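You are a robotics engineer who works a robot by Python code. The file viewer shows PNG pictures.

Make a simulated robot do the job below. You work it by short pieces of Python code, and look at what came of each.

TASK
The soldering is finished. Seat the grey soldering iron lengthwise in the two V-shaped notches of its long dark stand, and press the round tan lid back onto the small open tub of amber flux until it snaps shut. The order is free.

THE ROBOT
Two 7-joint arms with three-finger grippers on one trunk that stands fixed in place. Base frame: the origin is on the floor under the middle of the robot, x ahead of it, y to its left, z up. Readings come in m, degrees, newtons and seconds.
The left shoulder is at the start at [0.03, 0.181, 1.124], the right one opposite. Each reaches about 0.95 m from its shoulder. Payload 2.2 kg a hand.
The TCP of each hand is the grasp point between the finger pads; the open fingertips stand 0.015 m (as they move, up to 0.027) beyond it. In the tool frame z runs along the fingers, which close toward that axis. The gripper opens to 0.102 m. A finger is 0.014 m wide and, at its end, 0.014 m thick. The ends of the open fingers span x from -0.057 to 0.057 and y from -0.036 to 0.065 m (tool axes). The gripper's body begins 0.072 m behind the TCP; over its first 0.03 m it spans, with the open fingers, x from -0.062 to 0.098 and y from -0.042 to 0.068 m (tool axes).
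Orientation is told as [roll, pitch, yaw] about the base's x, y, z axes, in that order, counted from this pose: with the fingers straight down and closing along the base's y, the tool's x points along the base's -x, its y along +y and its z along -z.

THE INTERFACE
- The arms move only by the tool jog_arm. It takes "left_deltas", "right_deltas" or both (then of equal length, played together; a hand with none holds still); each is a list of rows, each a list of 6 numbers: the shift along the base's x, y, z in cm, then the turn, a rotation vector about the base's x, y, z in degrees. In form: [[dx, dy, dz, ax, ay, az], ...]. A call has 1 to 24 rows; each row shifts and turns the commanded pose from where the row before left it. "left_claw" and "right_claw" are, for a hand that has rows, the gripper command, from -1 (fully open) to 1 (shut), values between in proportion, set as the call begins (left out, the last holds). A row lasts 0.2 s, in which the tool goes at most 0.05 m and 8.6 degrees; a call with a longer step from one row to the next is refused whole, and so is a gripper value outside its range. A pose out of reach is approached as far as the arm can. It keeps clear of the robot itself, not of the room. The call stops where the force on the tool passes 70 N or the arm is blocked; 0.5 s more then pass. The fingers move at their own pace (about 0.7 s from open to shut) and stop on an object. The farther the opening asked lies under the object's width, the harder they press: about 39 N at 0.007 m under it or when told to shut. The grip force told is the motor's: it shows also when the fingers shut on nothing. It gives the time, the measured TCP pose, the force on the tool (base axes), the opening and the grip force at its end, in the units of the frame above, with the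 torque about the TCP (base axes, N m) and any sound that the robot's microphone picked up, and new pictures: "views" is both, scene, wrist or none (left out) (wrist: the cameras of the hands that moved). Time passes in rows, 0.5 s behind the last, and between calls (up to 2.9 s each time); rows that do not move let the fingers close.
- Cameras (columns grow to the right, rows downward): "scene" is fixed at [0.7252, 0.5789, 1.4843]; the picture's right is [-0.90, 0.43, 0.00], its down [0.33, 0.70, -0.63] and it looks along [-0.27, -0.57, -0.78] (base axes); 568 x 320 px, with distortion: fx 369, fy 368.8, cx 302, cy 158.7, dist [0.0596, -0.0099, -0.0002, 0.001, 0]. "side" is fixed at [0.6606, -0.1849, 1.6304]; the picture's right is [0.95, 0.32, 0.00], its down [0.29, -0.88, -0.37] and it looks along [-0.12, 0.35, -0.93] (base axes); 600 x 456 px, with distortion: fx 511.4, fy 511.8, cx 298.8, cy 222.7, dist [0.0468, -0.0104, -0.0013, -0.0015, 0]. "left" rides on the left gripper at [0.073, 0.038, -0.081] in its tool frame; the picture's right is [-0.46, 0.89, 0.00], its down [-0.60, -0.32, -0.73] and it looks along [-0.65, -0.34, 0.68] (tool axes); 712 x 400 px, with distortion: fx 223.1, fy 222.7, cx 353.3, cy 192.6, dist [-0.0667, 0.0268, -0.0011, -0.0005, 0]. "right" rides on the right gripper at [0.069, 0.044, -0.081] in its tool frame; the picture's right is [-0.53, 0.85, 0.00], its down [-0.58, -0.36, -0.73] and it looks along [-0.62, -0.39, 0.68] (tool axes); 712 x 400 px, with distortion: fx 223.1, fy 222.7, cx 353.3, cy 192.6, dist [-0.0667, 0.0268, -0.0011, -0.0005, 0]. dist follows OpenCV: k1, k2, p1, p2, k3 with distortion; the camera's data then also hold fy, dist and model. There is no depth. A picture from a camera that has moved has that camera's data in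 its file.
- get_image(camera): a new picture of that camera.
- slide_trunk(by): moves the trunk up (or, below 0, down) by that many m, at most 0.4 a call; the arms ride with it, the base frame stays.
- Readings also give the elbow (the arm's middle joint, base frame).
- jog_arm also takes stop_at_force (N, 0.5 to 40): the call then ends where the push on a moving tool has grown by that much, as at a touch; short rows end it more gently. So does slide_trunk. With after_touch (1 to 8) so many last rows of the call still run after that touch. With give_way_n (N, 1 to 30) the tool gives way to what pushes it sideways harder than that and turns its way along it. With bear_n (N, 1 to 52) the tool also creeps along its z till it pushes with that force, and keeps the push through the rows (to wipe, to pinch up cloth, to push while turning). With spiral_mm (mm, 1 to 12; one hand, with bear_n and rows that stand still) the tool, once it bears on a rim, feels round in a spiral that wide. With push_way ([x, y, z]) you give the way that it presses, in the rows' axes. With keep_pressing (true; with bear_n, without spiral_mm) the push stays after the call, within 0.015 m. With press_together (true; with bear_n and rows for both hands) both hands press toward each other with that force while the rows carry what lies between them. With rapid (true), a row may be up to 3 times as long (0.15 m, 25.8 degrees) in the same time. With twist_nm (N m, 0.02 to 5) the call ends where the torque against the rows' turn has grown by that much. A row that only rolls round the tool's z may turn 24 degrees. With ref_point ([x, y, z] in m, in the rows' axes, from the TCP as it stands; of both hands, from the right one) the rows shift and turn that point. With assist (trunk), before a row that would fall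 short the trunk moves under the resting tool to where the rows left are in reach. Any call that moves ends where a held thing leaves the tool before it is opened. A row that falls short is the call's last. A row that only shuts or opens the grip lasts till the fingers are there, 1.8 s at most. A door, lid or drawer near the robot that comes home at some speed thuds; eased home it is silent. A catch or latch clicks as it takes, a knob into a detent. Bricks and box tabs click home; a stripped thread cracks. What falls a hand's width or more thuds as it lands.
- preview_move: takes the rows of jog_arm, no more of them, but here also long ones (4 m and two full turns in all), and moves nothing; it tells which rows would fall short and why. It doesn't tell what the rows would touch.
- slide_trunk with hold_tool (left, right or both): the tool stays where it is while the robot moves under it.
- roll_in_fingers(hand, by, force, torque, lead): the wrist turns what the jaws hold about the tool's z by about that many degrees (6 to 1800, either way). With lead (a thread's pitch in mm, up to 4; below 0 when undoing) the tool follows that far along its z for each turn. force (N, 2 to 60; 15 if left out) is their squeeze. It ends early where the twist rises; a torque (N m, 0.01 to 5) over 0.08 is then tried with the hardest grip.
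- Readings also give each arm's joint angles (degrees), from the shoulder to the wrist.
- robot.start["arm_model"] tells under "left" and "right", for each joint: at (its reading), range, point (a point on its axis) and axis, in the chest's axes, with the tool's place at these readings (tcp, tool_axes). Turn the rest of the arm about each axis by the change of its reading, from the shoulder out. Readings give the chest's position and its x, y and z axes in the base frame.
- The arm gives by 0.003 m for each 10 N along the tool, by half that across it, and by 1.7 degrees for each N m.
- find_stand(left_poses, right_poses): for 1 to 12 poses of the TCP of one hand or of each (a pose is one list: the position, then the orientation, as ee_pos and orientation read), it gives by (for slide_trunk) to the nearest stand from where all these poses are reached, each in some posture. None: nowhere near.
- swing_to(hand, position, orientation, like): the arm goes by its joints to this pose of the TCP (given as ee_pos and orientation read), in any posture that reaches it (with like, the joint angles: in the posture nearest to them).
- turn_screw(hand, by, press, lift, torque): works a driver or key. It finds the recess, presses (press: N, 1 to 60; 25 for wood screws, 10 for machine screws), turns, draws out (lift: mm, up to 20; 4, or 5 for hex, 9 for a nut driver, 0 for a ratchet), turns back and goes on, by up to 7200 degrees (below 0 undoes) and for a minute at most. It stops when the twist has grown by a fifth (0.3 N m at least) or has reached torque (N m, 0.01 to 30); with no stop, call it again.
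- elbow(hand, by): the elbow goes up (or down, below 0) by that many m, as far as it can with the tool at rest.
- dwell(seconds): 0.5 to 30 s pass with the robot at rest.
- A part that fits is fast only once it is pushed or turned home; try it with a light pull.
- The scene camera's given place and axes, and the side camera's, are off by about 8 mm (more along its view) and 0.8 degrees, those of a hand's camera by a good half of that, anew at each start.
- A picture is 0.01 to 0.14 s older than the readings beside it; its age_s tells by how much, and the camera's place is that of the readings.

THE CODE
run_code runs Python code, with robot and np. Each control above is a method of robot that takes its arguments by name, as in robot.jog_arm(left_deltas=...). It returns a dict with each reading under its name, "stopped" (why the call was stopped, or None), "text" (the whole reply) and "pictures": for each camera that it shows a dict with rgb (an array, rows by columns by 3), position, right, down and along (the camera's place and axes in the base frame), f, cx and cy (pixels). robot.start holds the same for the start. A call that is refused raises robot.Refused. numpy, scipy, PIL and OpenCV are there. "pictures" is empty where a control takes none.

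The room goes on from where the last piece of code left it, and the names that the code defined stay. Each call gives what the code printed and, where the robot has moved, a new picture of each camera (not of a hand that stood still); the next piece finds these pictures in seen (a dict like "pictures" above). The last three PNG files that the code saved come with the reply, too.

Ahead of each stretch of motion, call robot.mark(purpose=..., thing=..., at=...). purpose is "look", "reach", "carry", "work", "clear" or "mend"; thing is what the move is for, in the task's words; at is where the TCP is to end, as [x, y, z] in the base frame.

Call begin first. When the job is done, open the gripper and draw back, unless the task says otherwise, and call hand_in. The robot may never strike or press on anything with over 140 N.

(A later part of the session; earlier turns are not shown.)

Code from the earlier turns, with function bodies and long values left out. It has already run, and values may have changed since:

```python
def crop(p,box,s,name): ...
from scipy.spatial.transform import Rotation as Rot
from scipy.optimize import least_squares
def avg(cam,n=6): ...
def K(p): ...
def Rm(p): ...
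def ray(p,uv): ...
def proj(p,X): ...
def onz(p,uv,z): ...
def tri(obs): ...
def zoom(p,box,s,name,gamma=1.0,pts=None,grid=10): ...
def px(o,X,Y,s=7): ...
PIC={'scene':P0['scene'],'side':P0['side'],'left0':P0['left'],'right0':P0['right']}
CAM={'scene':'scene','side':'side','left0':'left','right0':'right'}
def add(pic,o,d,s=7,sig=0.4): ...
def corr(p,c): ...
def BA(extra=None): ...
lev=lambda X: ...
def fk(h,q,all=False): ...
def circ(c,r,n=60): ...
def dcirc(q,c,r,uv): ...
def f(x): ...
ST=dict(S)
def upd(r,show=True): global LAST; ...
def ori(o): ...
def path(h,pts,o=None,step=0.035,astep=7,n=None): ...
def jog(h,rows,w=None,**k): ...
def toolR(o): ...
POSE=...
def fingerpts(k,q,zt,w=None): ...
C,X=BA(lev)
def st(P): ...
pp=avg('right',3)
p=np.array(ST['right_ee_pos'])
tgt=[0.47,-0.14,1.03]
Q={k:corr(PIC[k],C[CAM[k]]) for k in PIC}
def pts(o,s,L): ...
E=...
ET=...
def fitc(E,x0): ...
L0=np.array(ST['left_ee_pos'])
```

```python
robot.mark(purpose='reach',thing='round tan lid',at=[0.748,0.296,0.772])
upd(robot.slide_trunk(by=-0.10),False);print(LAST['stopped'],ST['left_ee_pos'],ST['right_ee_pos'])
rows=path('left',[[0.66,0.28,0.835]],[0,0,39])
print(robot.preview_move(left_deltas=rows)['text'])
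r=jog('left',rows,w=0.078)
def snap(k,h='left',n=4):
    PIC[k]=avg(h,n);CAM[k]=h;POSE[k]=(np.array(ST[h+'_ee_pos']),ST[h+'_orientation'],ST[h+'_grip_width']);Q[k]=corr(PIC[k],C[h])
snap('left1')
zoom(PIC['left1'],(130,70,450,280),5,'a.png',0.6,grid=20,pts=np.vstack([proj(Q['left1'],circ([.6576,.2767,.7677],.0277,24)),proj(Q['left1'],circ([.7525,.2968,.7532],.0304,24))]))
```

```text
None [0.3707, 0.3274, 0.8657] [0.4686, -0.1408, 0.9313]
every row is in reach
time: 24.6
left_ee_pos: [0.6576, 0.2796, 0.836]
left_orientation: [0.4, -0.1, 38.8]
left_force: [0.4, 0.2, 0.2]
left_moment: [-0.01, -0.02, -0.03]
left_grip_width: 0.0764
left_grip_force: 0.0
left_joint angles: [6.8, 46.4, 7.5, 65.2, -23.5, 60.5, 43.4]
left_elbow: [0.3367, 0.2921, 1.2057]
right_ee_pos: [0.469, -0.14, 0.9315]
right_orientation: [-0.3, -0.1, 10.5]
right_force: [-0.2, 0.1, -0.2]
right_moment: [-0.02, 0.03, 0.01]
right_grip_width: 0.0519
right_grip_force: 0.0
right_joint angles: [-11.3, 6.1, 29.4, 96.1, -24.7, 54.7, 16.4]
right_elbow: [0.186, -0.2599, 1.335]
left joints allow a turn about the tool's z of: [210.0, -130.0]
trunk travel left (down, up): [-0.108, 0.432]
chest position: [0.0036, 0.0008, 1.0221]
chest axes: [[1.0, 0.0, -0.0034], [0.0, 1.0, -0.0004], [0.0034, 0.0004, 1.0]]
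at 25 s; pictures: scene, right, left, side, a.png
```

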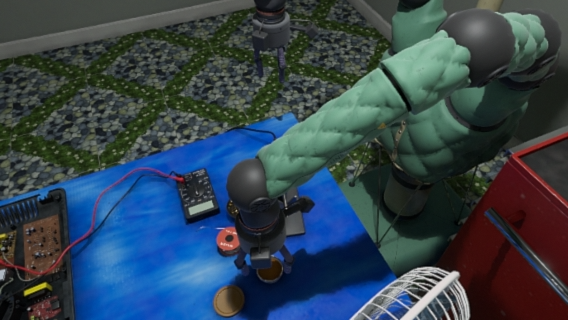

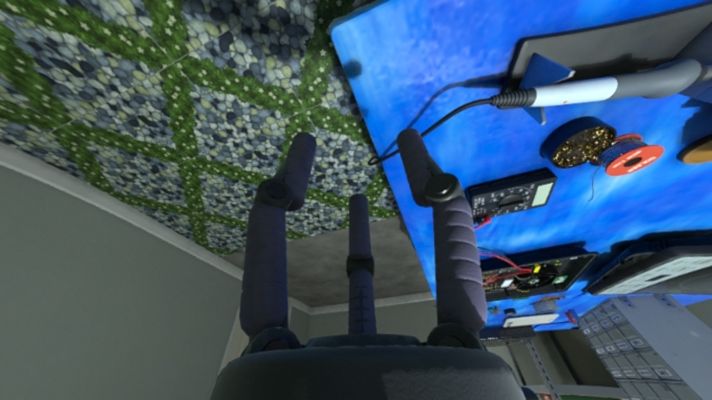

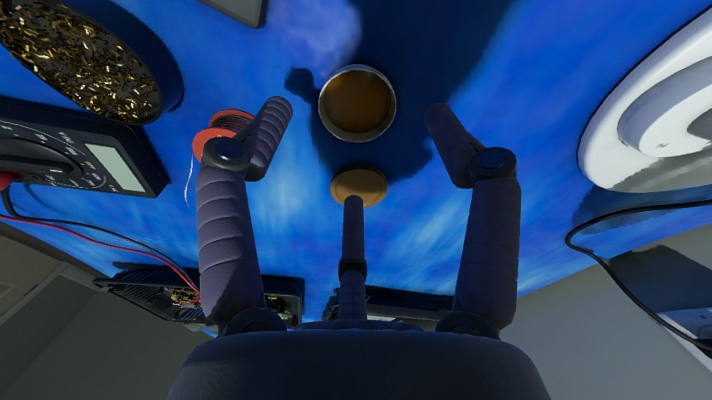

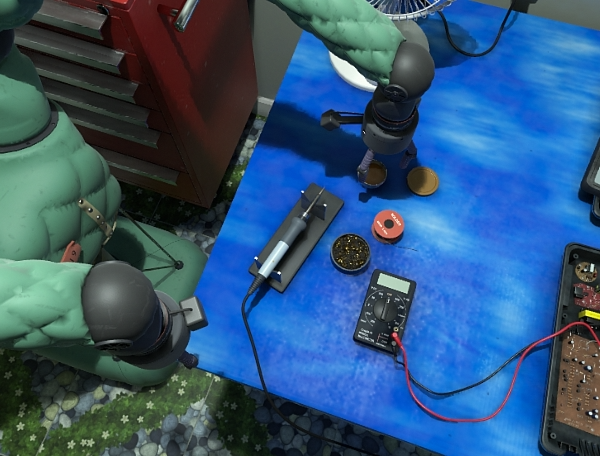

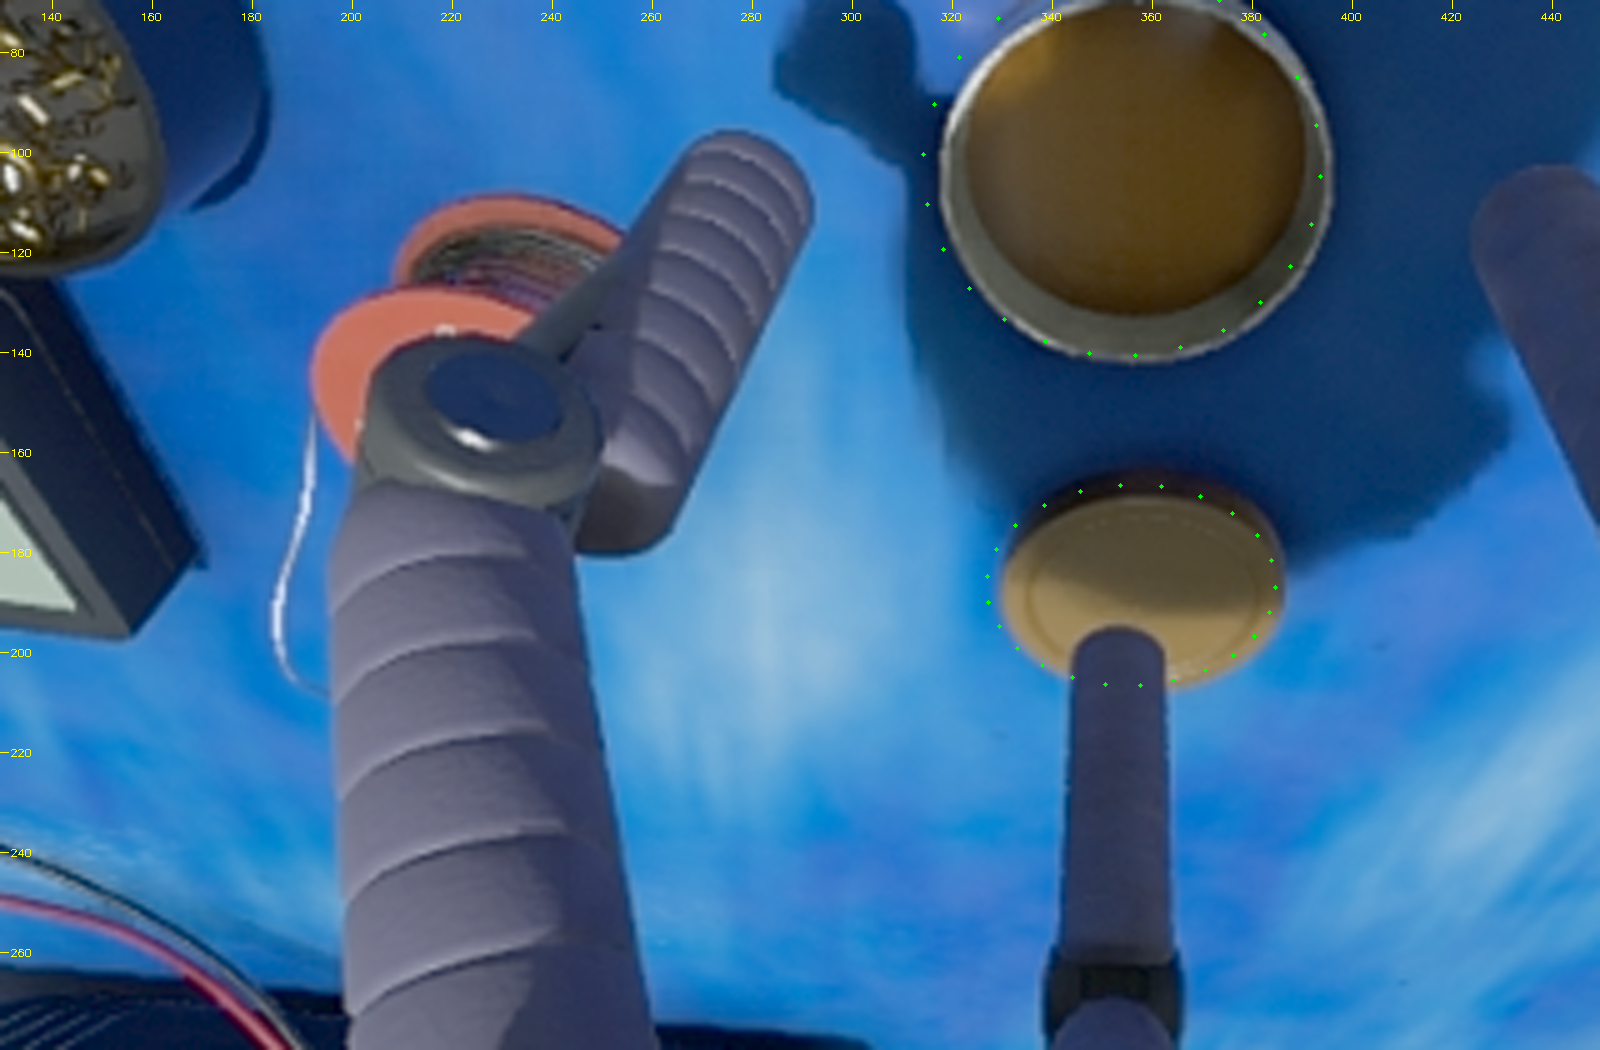

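```python
from scipy.ndimage import map_coordinates,gaussian_filter
def edges(q,c,r,angs,span=5,feat=None,thr=3):
    im=q['rgb'].astype(float)
    F=gaussian_filter(feat(im) if feat else np.sqrt(im[...,0]+4)*10,0.6)
    out=[]
    for a in np.radians(angs):
        P=lambda a,r:proj(q,[c[0]+r*np.cos(a),c[1]+r*np.sin(a),c[2]])[0]
        p=P(a,r);t=P(a+.01,r)-p;n=np.array([t[1],-t[0]]);n/=np.linalg.norm(n);n*=np.sign(n@(P(a,r*1.05)-p))
        s=np.arange(-span,span,.1);L=p+np.outer(s,n);v=map_coordinates(F,[L[:,1],L[:,0]],order=3)
        g=-np.gradient(v,.1);i=g.argmax()
        if g[i]>thr and 2<i<len(s)-3: out.append(L[i])
    return np.array(out)
def fitz(q,uv,z):
    W=np.array([onz(q,a,z)[:2] for a in uv])
    s=least_squares(lambda x:(np.linalg.norm(W-x[:2],axis=1)-x[2])*1000,[*W.mean(0),.03],loss='cauchy',f_scale=.3,x_scale=.001)
    return s.x,round(float(np.median(abs(s.fun))),2)
q=Q['left1']
et1=edges(q,[.659,.279,.767],.0275,range(0,360,6));el1=edges(q,[.754,.30,.752],.030,[a for a in range(0,360,6) if 25<a<330],span=4)
for z in [.763,.765,.767,.769]: print(z,fitz(q,et1,z),fitz(q,el1,z-.0147))
for k in ['side','scene','right3','right4']:
    print(k,fitz(Q[k],edges(Q[k],[.6576,.2767,.7677],.0277,range(0,360,6),3),.767),fitz(Q[k],edges(Q[k],[.7525,.2968,.7532],.0304,range(0,360,6),3),.7523))
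zoom(q,(240,50,480,280),5,'a.png',0.6,grid=20,pts=np.vstack([et1,el1,fingerpts('left1',q,0.0235)]))
L0=np.array(ST['left_ee_pos'])
for pitch,x in [(0,.74),(0,.745),(0,.75),(-1,.75),(-1.5,.754),(-2,.754),(-3,.754)]:
    d=(np.array([x,0.299,0.772])-L0)*100
    print(pitch,x,robot.preview_move(left_deltas=[[d[0],d[1],-3,0,pitch,0],[0,0,d[2]+3,0,0,0]])['text'])
```

```text
0.763 (array([0.6609, 0.2795, 0.0286]), 0.11) (array([0.7601, 0.3012, 0.0317]), 0.14)
0.765 (array([0.6599, 0.2793, 0.0282]), 0.11) (array([0.758 , 0.3008, 0.0313]), 0.13)
0.767 (array([0.659 , 0.2791, 0.0278]), 0.11) (array([0.756 , 0.3003, 0.031 ]), 0.13)
0.769 (array([0.658 , 0.2788, 0.0275]), 0.11) (array([0.7539, 0.2998, 0.0306]), 0.13)
side (array([0.6578, 0.2768, 0.0279]), 0.21) (array([0.7532, 0.2971, 0.0303]), 0.21)
scene (array([0.6579, 0.2759, 0.0283]), 0.28) (array([0.7532, 0.2959, 0.0301]), 0.18)
right3 (array([0.6589, 0.2771, 0.0281]), 0.37) (array([0.7551, 0.298 , 0.0314]), 0.37)
right4 (array([0.6596, 0.2781, 0.0284]), 0.49) (array([0.7566, 0.299 , 0.0317]), 0.5)
0 0.74 every row is in reach
0 0.745 every row is in reach
0 0.75 left hand would fall short: row 1, 2 (row 1: the arm is stretched; short by 0.005 m and 0.0 degrees; no clear posture reaches the last pose from here; it does with the tool turned by [-2.0, -15.0, 0.0] degrees about the base axes; with assist the robot looks for a place from which the rows are in reach)
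-1 0.75 every row is in reach
-1.5 0.754 left hand would fall short: row 1 (row 1: the arm is stretched; short by 0.004 m and 0.0 degrees; no clear posture reaches the last pose from here; it does with the tool turned by [-2.0, -15.0, 0.0] degrees about the base axes; with assist the robot looks for a place from which the rows are in reach)
-2 0.754 every row is in reach
-3 0.754 every row is in reach
at 25 s; pictures: scene, side, a.png
```

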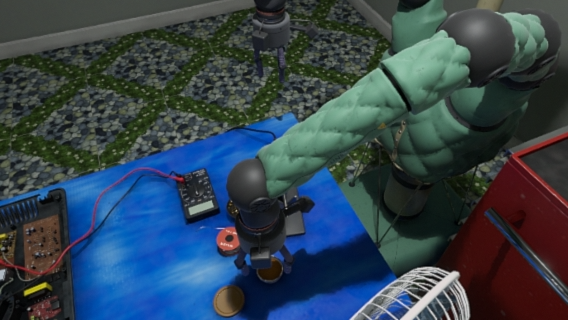

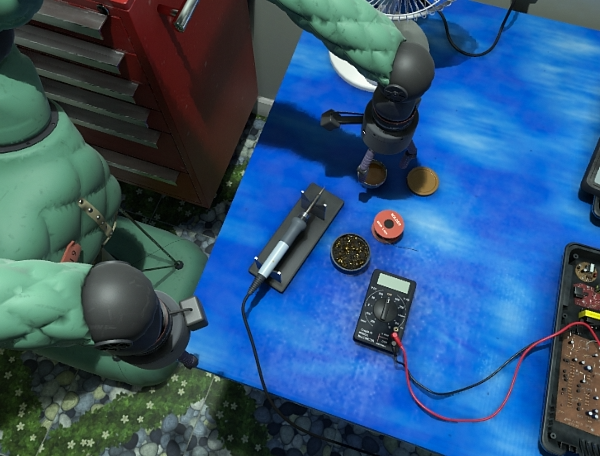

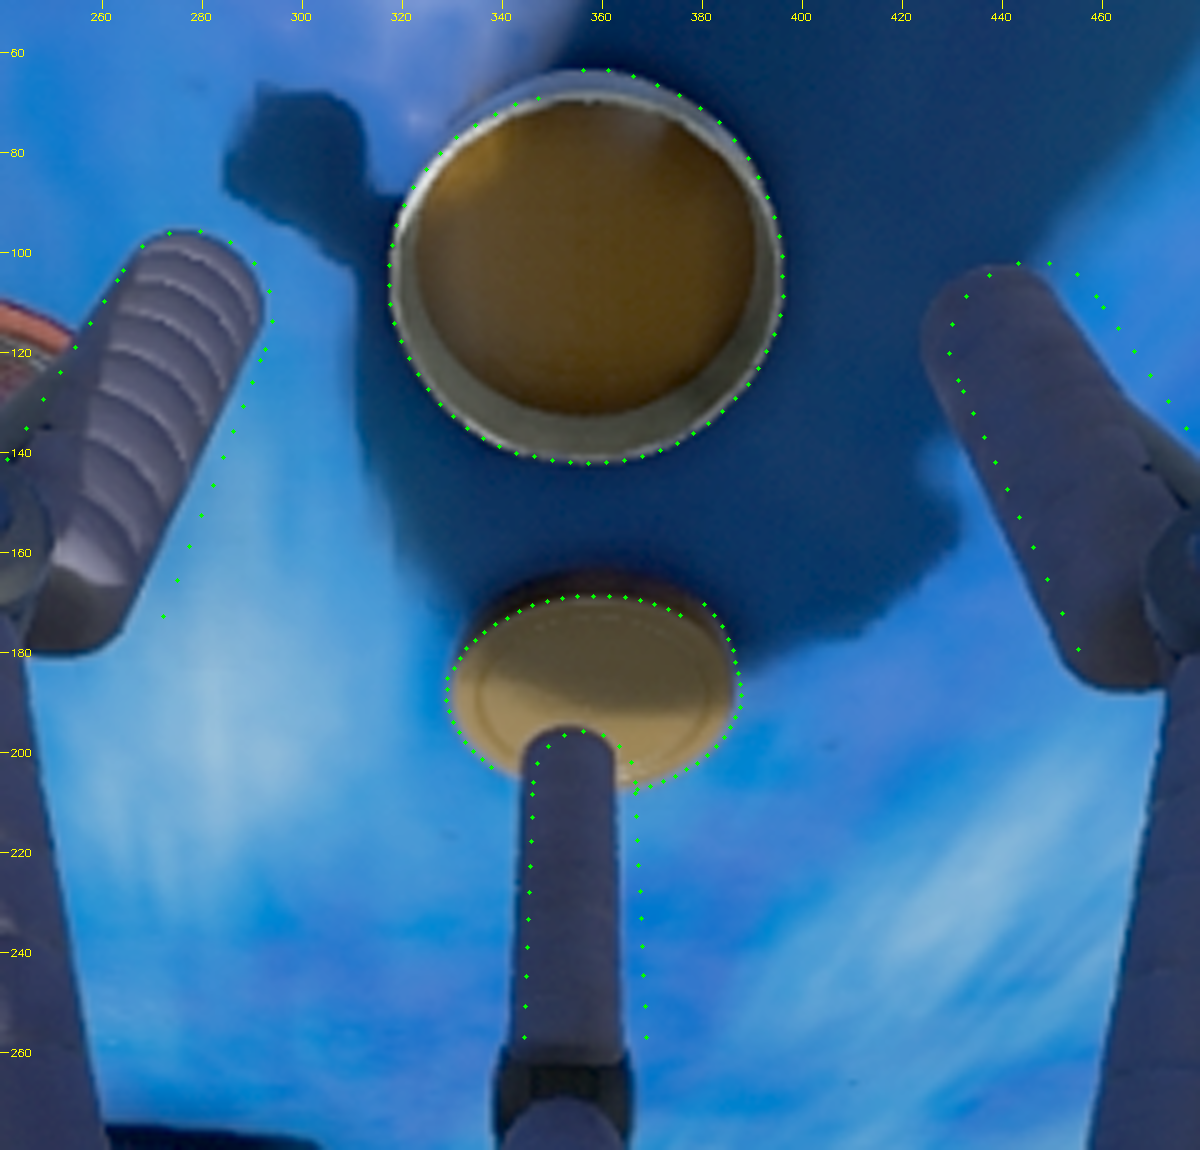

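```python
ud=np.array([np.cos(np.radians(9)),np.sin(np.radians(9)),0]);ax=np.array([-ud[1],ud[0],0])
def lean(a): return (Rot.from_rotvec(-ax*np.radians(a))*Rot.from_euler('z',39,degrees=True)).as_euler('xyz',degrees=True)
rows=path('left',[[0.725,0.295,0.822],[0.751,0.301,0.793]],lean(3),step=.02)
print(robot.preview_move(left_deltas=rows)['text'])
robot.mark(purpose='reach',thing='round tan lid',at=[0.751,0.301,0.793])
r=jog('left',rows)
snap('left2');q=Q['left2']
el2=edges(q,[.754,.30,.754],.0304,range(0,360,6),span=6)
for z in [.750,.752,.754,.756]: print(z,fitz(q,el2,z),fitz(Q['left1'],el1,z))
zoom(q,(240,50,480,280),5,'a.png',0.6,grid=20,pts=np.vstack([el2,fingerpts('left2',q,0.0235)]))
```

```text
every row is in reach
time: 27.5
left_ee_pos: [0.755, 0.3003, 0.7928]
left_orientation: [-1.6, -2.3, 39.3]
left_force: [0.4, -0.4, -0.3]
left_moment: [-0.02, -0.05, -0.01]
left_grip_width: 0.0764
left_grip_force: 0.2
left_joint angles: [8.9, 76.0, -4.8, 29.9, -20.4, 73.6, 34.6]
left_elbow: [0.3977, 0.2575, 1.0735]
right_ee_pos: [0.4691, -0.14, 0.9315]
right_orientation: [-0.3, -0.1, 10.5]
right_force: [0.1, -0.6, -0.2]
right_moment: [-0.03, 0.02, -0.03]
right_grip_width: 0.0519
right_grip_force: 0.0
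right_joint angles: [-11.3, 6.1, 29.4, 96.2, -24.7, 54.7, 16.5]
right_elbow: [0.1894, -0.2601, 1.3313]
left joints allow a turn about the tool's z of: [200.0, -140.0]
trunk travel left (down, up): [-0.108, 0.432]
chest position: [0.004, 0.0008, 1.0221]
chest axes: [[1.0, 0.0, -0.0038], [0.0, 1.0, -0.0004], [0.0038, 0.0004, 1.0]]
0.75 (array([0.7551, 0.2996, 0.0313]), 0.1) (array([0.7584, 0.3008, 0.0314]), 0.14)
0.752 (array([0.7538, 0.2994, 0.0307]), 0.1) (array([0.7563, 0.3004, 0.031 ]), 0.13)
0.754 (array([0.7524, 0.2991, 0.0302]), 0.1) (array([0.7542, 0.2999, 0.0307]), 0.13)
0.756 (array([0.7511, 0.2988, 0.0297]), 0.1) (array([0.7522, 0.2994, 0.0303]), 0.13)
at 27 s; pictures: scene, left, side, a.png
```

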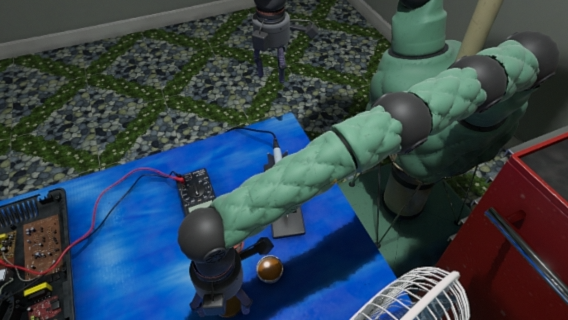

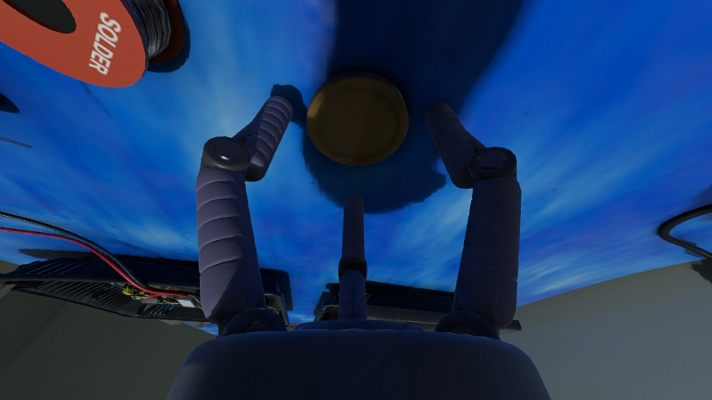

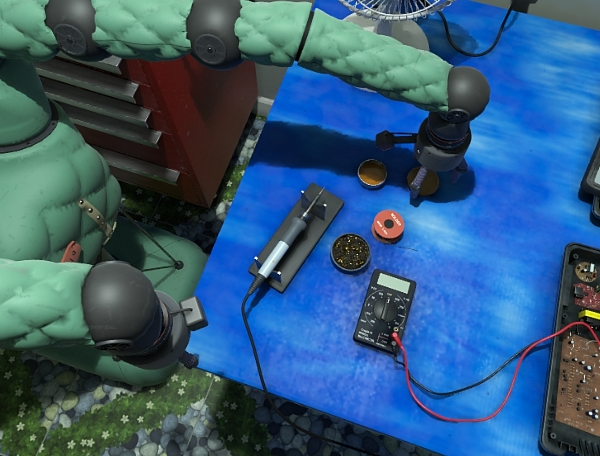

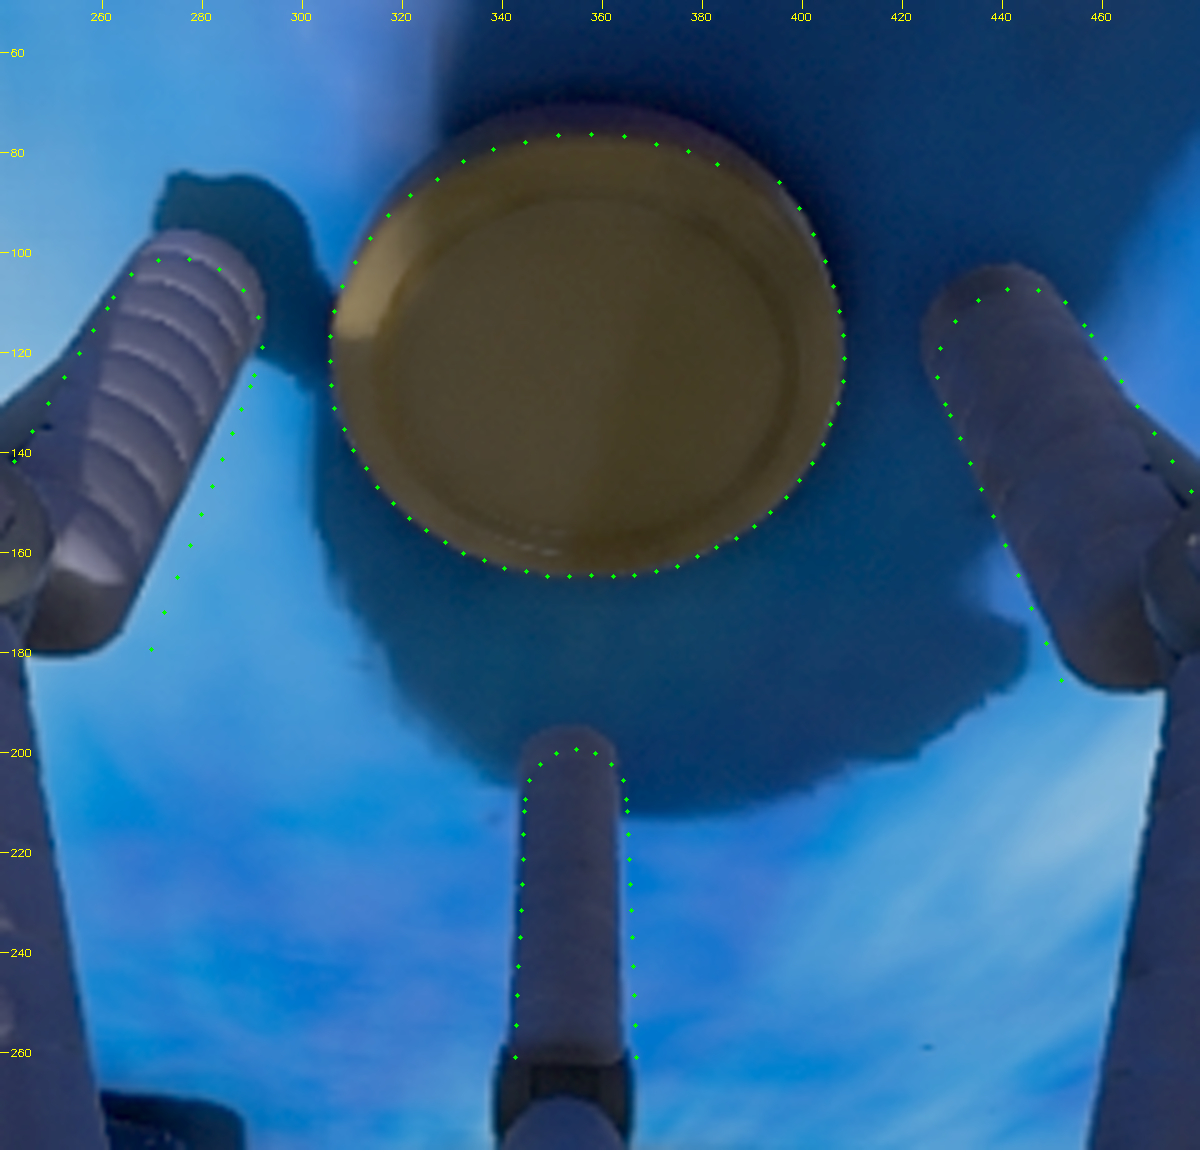

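```python
ks=['left0','left1','left2']
cp=np.array([toolR(POSE[k][1]).T@(Q[k]['position']-POSE[k][0]) for k in ks]);print(cp)
cR=Rot.from_matrix([toolR(POSE[k][1]).T@Rm(Q[k]) for k in ks]);print((cR*cR.mean().inv()).as_rotvec(degrees=True))
cR=cR.mean().as_matrix();cp=cp.mean(0)+cR[:,0]*0.0012
def rel(k):
    p,o,w=POSE[k];R=toolR(o);q=dict(PIC[k]);q['position']=p+R@cp;q['right'],q['down'],q['along']=(R@cR).T;return q
q=rel('left2')
for z in [.752,.753,.754,.755]: print(z,fitz(q,el2,z),fitz(rel('left1'),el1,z))
A=onz(q,(358,76.4),.7535);o,d=ray(q,(358,69.8));t=np.linalg.norm((A-o)[:2])/np.linalg.norm(d[:2]);print('thick',.7535-(o+t*d)[2])
p,o,w=POSE['left2'];R=toolR(o)
print('tip centre',p+R@[0,0,.018]);print([p+R@[.045*np.cos(a),.045*np.sin(a),.0225] for a in np.radians([90,210,330])])
zoom(q,(240,50,480,280),4,'a.png',0.6,grid=20,pts=np.vstack([fingerpts('left2',q,0.0225)]))
```

```text
[[ 0.0675  0.0324 -0.0807]
 [ 0.0664  0.0319 -0.0808]
 [ 0.0675  0.0336 -0.0794]]
[[-0.0568 -0.102  -0.0222]
 [ 0.053   0.0336  0.0268]
 [ 0.0038  0.0684 -0.0046]]
0.752 (array([0.7552, 0.3003, 0.031 ]), 0.09) (array([0.7545, 0.3018, 0.0309]), 0.13)
0.753 (array([0.7545, 0.3001, 0.0308]), 0.09) (array([0.7534, 0.3016, 0.0308]), 0.13)
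0.754 (array([0.7539, 0.3   , 0.0305]), 0.09) (array([0.7524, 0.3013, 0.0306]), 0.13)
0.755 (array([0.7532, 0.2998, 0.0302]), 0.09) (array([0.7514, 0.3011, 0.0304]), 0.13)
thick 0.008441697665653836
tip centre [0.7559 0.3004 0.7748]
[array([0.7276, 0.3352, 0.7691]), array([0.8005, 0.3076, 0.7725]), array([0.7402, 0.2583, 0.7694])]
at 27 s; pictures: a.png
```

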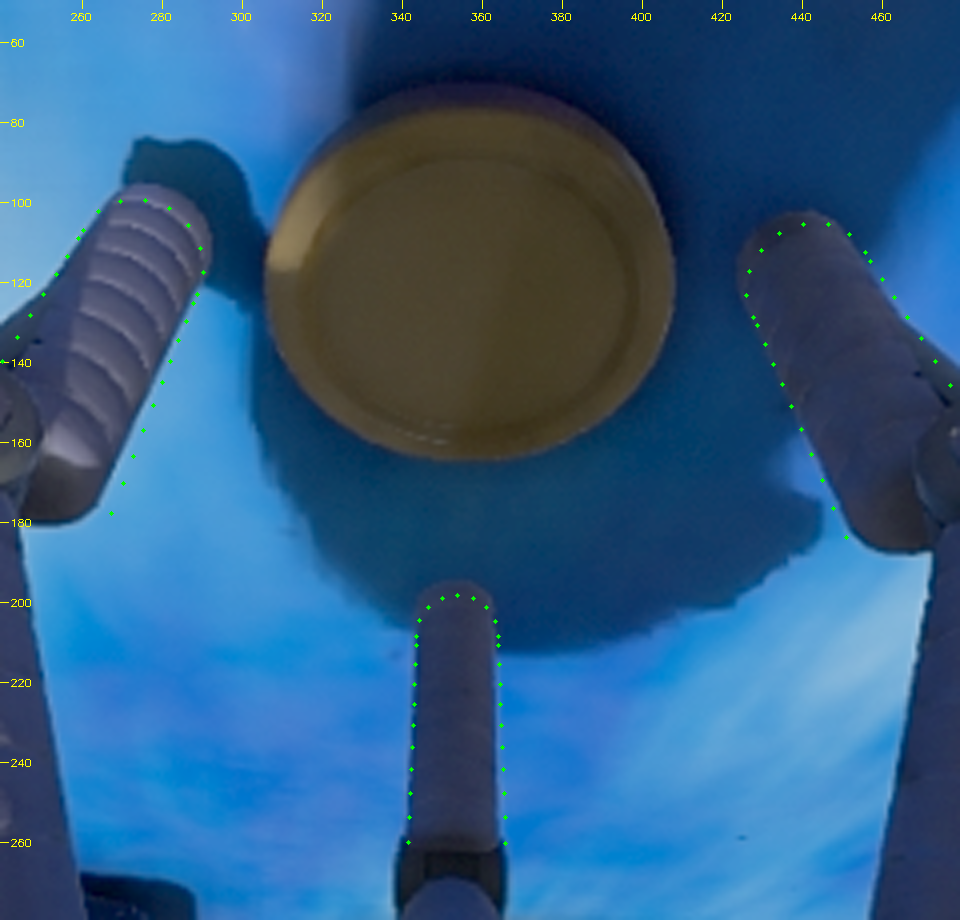

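```python
rv=(ori(lean(0.9))*ori(ST['left_orientation']).inv()).as_rotvec(degrees=True)
rows=[[-.16,-.025,-.55,*(rv/3)]]*3+[[0,0,-.3,0,0,0]]+[[0,0,-.12,0,0,0]]*8+[[0,0,.18,0,0,0]]
t=robot.preview_move(left_deltas=rows)['text'];print(t)
if t.startswith('every'):
    robot.mark(purpose='reach',thing='round tan lid',at=[0.750,0.300,0.771])
    r=jog('left',rows,stop_at_force=3,after_touch=1)
    snap('left3');q=rel('left3')
    el3=edges(q,[.754,.30,.754],.0304,range(0,360,6),span=7)
    for z in [.752,.754,.756]: print(z,fitz(q,el3,z))
    zoom(q,(240,50,480,280),5,'a.png',0.55,grid=20,pts=el3)
```

```text
every row is in reach
time: 30.4
left_ee_pos: [0.7473, 0.2988, 0.7735]
left_orientation: [-0.6, -1.1, 38.5]
left_force: [-0.3, -0.3, -0.2]
left_moment: [0.01, 0.03, -0.01]
left_grip_width: 0.0764
left_grip_force: 0.1
left_joint angles: [9.3, 76.9, -4.3, 29.9, -20.5, 73.5, 34.2]
left_elbow: [0.3972, 0.2607, 1.0642]
right_ee_pos: [0.469, -0.14, 0.9315]
right_orientation: [-0.3, -0.1, 10.5]
right_force: [-0.2, 0.0, 0.9]
right_moment: [-0.01, 0.0, -0.03]
right_grip_width: 0.0519
right_grip_force: 0.2
right_joint angles: [-11.3, 6.1, 29.4, 96.2, -24.7, 54.7, 16.5]
right_elbow: [0.1894, -0.2601, 1.3313]
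left joints allow a turn about the tool's z of: [200.0, -140.0]
a touch in row 8; it went on from row 13
trunk travel left (down, up): [-0.109, 0.431]
chest position: [0.004, 0.0007, 1.0221]
chest axes: [[1.0, 0.0, -0.0038], [0.0, 1.0, -0.0003], [0.0038, 0.0003, 1.0]]
0.752 (array([0.753 , 0.2997, 0.0307]), 0.1)
0.754 (array([0.7513, 0.2994, 0.0301]), 0.1)
0.756 (array([0.7497, 0.299 , 0.0294]), 0.1)
at 30 s; pictures: scene, left, side, a.png
```

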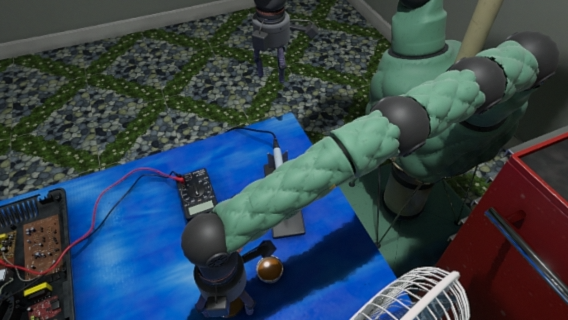

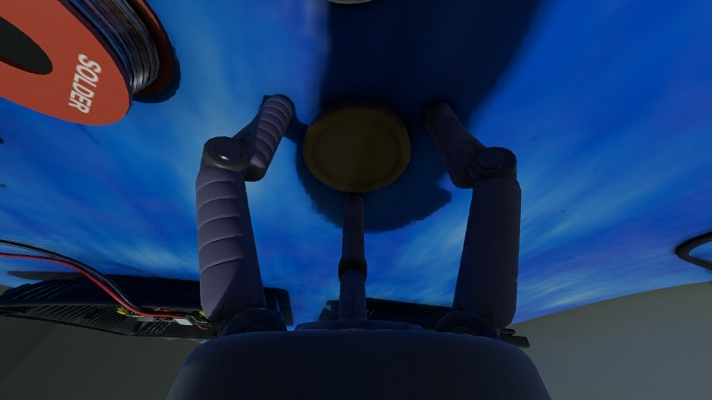

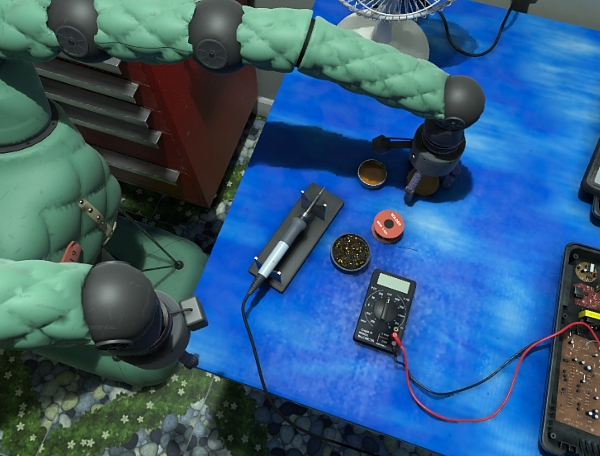

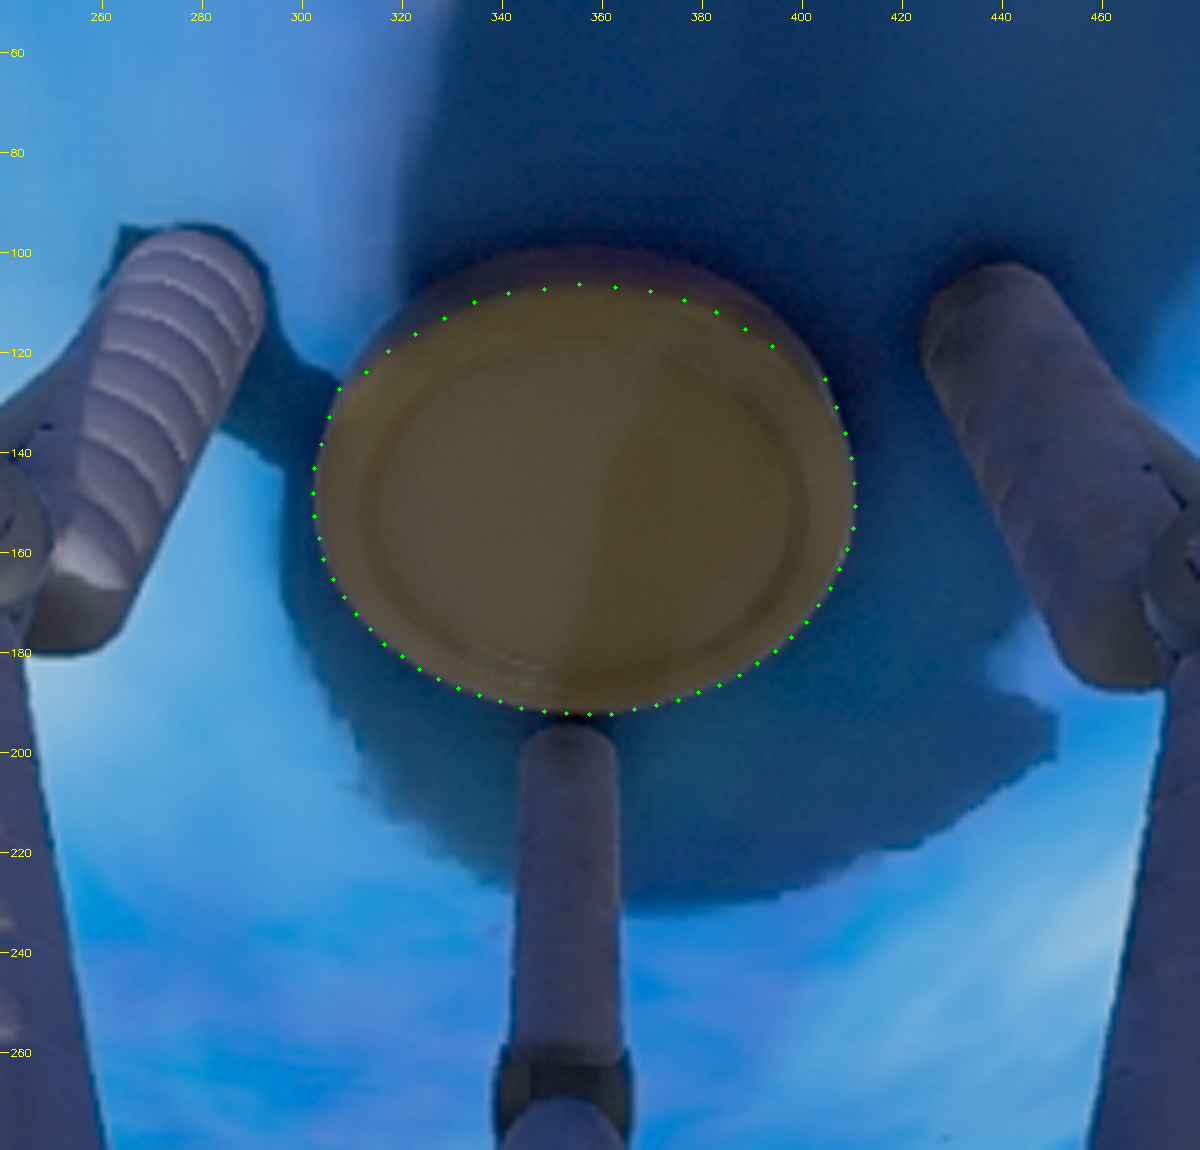

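```python
r=jog('left',[[0]*6],w=0.052)
snap('left4');q=rel('left4');p=POSE['left4'][0]
el4=edges(q,[p[0],p[1],p[2]-.0205],.0304,range(0,360,6),span=7)
for z in [.752,.754,.756]: print(z,fitz(q,el4,z))
zoom(q,(240,50,480,280),5,'a.png',0.55,grid=20,pts=el4)
```

```text
time: 35.5
left_ee_pos: [0.7465, 0.2987, 0.7755]
left_orientation: [-0.7, -1.0, 38.6]
left_force: [0.1, 1.9, 2.1]
left_mean force: [-0.21, 1.23, 2.3]
left_moment: [0.03, 0.1, -0.02]
left_grip_width: 0.0599
left_grip_force: 38.7
left_joint angles: [9.3, 77.4, -4.7, 29.2, -20.5, 74.2, 34.0]
left_elbow: [0.3998, 0.2584, 1.0608]
right_ee_pos: [0.469, -0.14, 0.9315]
right_orientation: [-0.3, -0.1, 10.5]
right_force: [-0.5, 0.9, -0.4]
right_mean force: [-0.01, 0.08, -0.14]
right_moment: [-0.01, 0.01, 0.01]
right_grip_width: 0.0519
right_grip_force: 0.1
right_joint angles: [-11.3, 6.1, 29.4, 96.2, -24.7, 54.7, 16.5]
right_elbow: [0.1894, -0.2601, 1.3313]
left joints allow a turn about the tool's z of: [200.0, -140.0]
trunk travel left (down, up): [-0.109, 0.431]
chest position: [0.0037, 0.0008, 1.0221]
chest axes: [[1.0, 0.0, -0.0035], [0.0, 1.0, -0.0003], [0.0035, 0.0003, 1.0]]
0.752 (array([0.7519, 0.2983, 0.0309]), 0.13)
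0.754 (array([0.7504, 0.298 , 0.0303]), 0.13)
0.756 (array([0.7488, 0.2977, 0.0297]), 0.13)
at 36 s; pictures: scene, left, side, a.png
```

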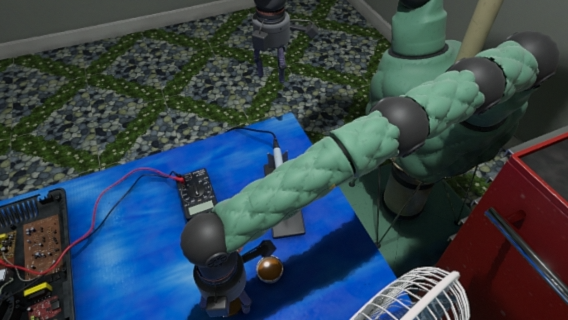

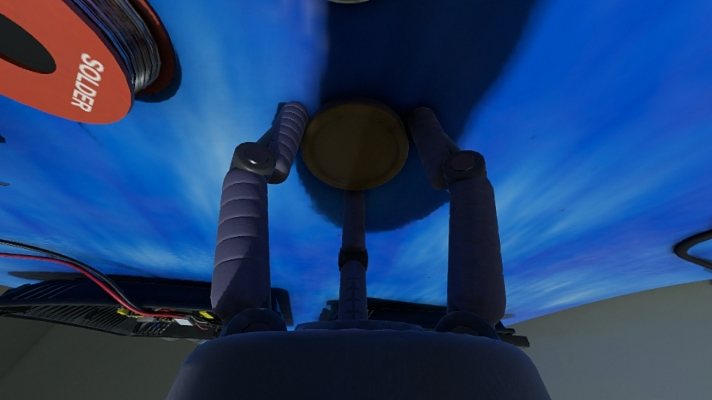

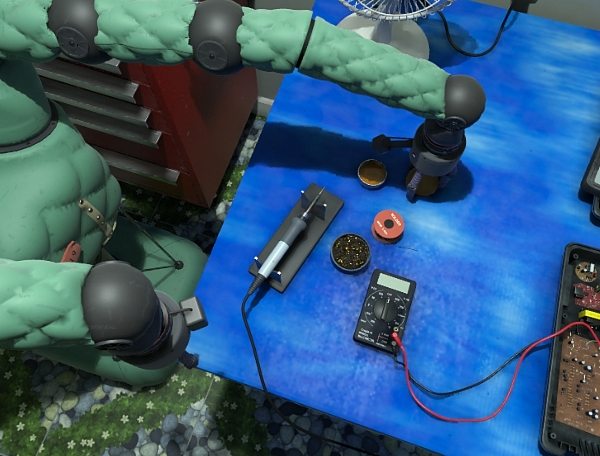

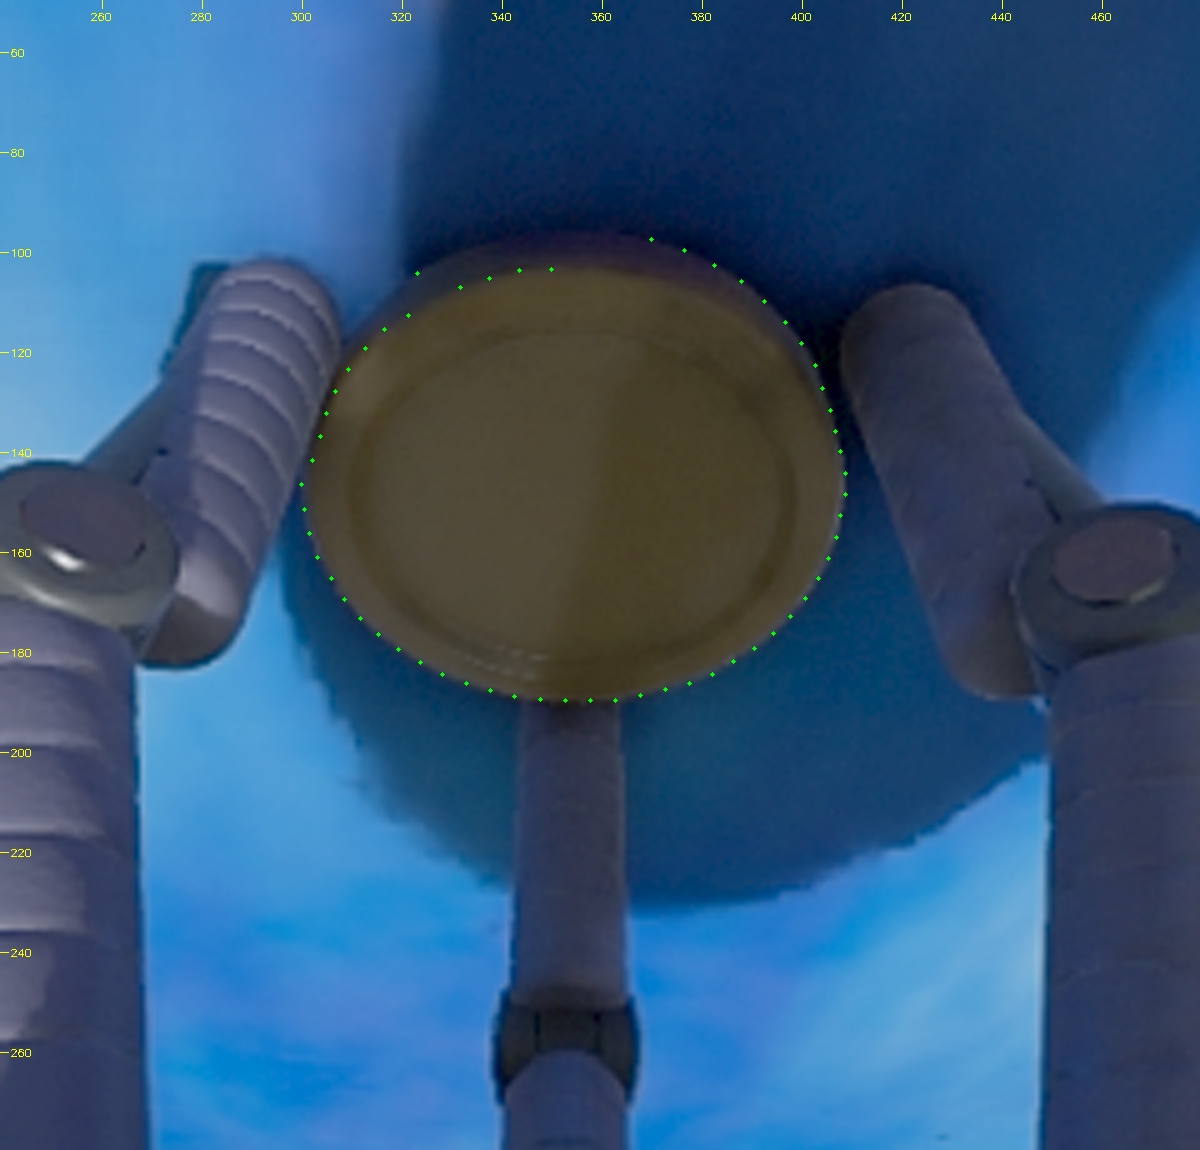

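```python
snap('left4',n=12);q=rel('left4')
zoom(q,(275,85,445,215),8,'a.png',0.45,grid=10)
zoom(avg('side',6),(380,140,470,215),10,'b.png',0.6)
el4=edges(q,[.7504,.298,.754],.0303,range(0,360,6),span=4)
c=fitz(q,el4,.754);print(c,toolR(POSE['left4'][1]).T@(np.r_[c[0][:2],.754]-POSE['left4'][0]))
```

```text
(array([0.7504, 0.298 , 0.0303]), 0.12) [-0.0023 -0.0027  0.0216]
at 40 s; pictures: a.png, b.png
```

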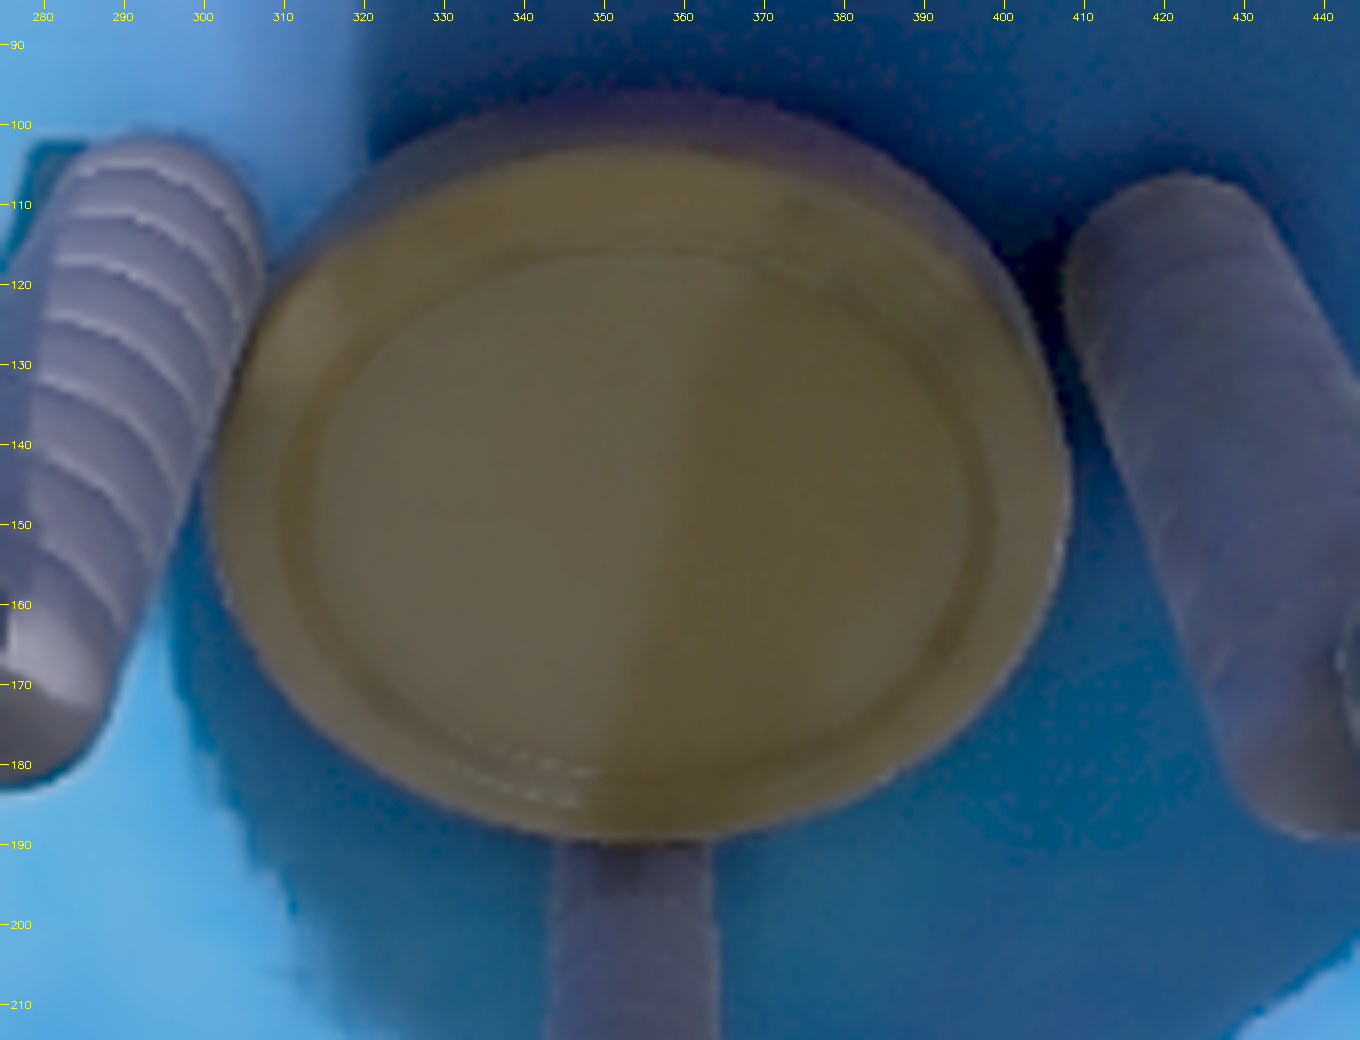

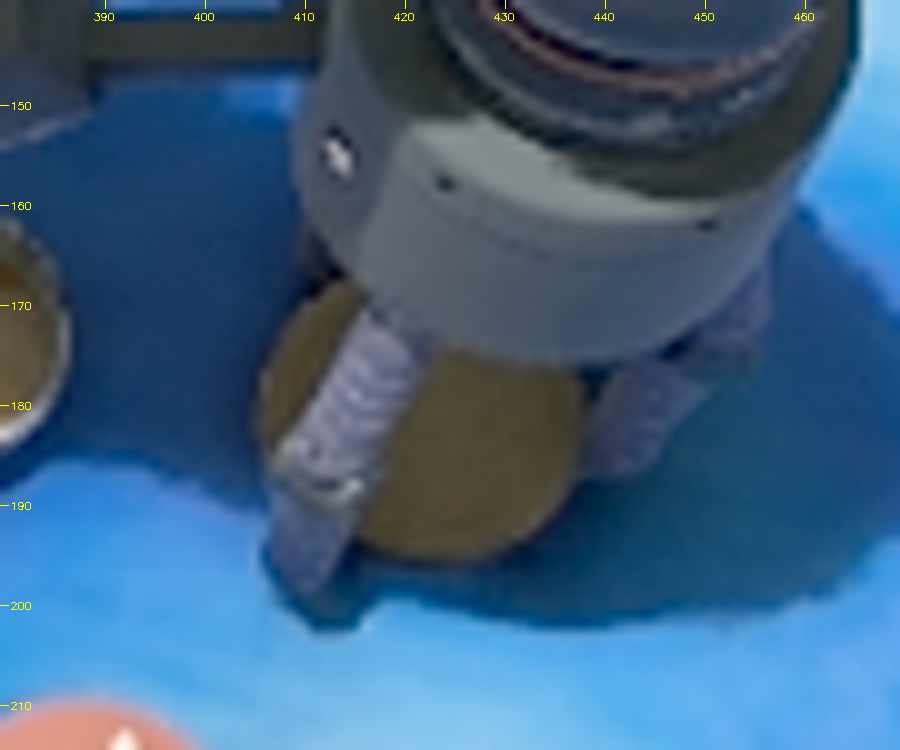

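```python
robot.mark(purpose='mend',thing='round tan lid',at=[0.748,0.297,0.775])
r=jog('left',[[0]*6,[.125,-.155,0,0,0,0]],w=0.066)
r=jog('left',[[0]*6],w=0.048)
snap('left5');q=rel('left5')
zoom(q,(275,85,445,215),8,'a.png',0.45,grid=10)
el5=edges(q,[.7504,.298,.754],.0303,range(0,360,6),span=5)
c=fitz(q,el5,.754);print(c,toolR(POSE['left5'][1]).T@(np.r_[c[0][:2],.754]-POSE['left5'][0]))
```

```text
time: 40.8
left_ee_pos: [0.7471, 0.2992, 0.7754]
left_orientation: [-0.5, -0.7, 38.9]
left_force: [-0.6, -0.4, 0.8]
left_moment: [-0.03, 0.05, -0.04]
left_grip_width: 0.0636
left_grip_force: 0.2
left_joint angles: [9.2, 78.4, -5.2, 28.1, -20.5, 75.0, 34.3]
left_elbow: [0.4001, 0.2565, 1.0569]
right_ee_pos: [0.4692, -0.14, 0.9315]
right_orientation: [-0.3, -0.1, 10.5]
right_force: [0.5, 0.7, 0.1]
right_moment: [0.01, 0.0, -0.01]
right_grip_width: 0.0519
right_grip_force: 0.1
right_joint angles: [-11.3, 6.1, 29.4, 96.2, -24.7, 54.7, 16.5]
right_elbow: [0.1894, -0.2601, 1.3313]
left joints allow a turn about the tool's z of: [200.0, -140.0]
trunk travel left (down, up): [-0.109, 0.431]
chest position: [0.004, 0.0007, 1.022]
chest axes: [[1.0, 0.0, -0.0038], [0.0, 1.0, -0.0003], [0.0038, 0.0003, 1.0]]
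time: 41.6
left_ee_pos: [0.7494, 0.299, 0.7758]
left_orientation: [-0.5, -0.7, 38.9]
left_force: [0.1, 0.0, 2.0]
left_mean force: [0.42, -0.34, 0.81]
left_moment: [-0.02, 0.04, 0.0]
left_grip_width: 0.0584
left_grip_force: 38.8
left_joint angles: [9.2, 78.9, -5.5, 27.4, -20.4, 75.5, 34.2]
left_elbow: [0.3992, 0.2542, 1.0556]
right_ee_pos: [0.469, -0.1401, 0.9315]
right_orientation: [-0.3, -0.1, 10.5]
right_force: [0.8, -0.4, -0.9]
right_mean force: [-0.08, -0.36, 0.19]
right_moment: [-0.02, 0.02, -0.01]
right_grip_width: 0.0519
right_grip_force: 0.1
right_joint angles: [-11.3, 6.1, 29.4, 96.2, -24.7, 54.7, 16.5]
right_elbow: [0.1894, -0.2601, 1.3313]
left joints allow a turn about the tool's z of: [200.0, -140.0]
trunk travel left (down, up): [-0.109, 0.431]
chest position: [0.0039, 0.0007, 1.0221]
chest axes: [[1.0, 0.0, -0.0037], [0.0, 1.0, -0.0003], [0.0037, 0.0003, 1.0]]
(array([0.7522, 0.2999, 0.0304]), 0.12) [-0.0024 -0.0009  0.0218]
at 42 s; pictures: scene, side, a.png
```

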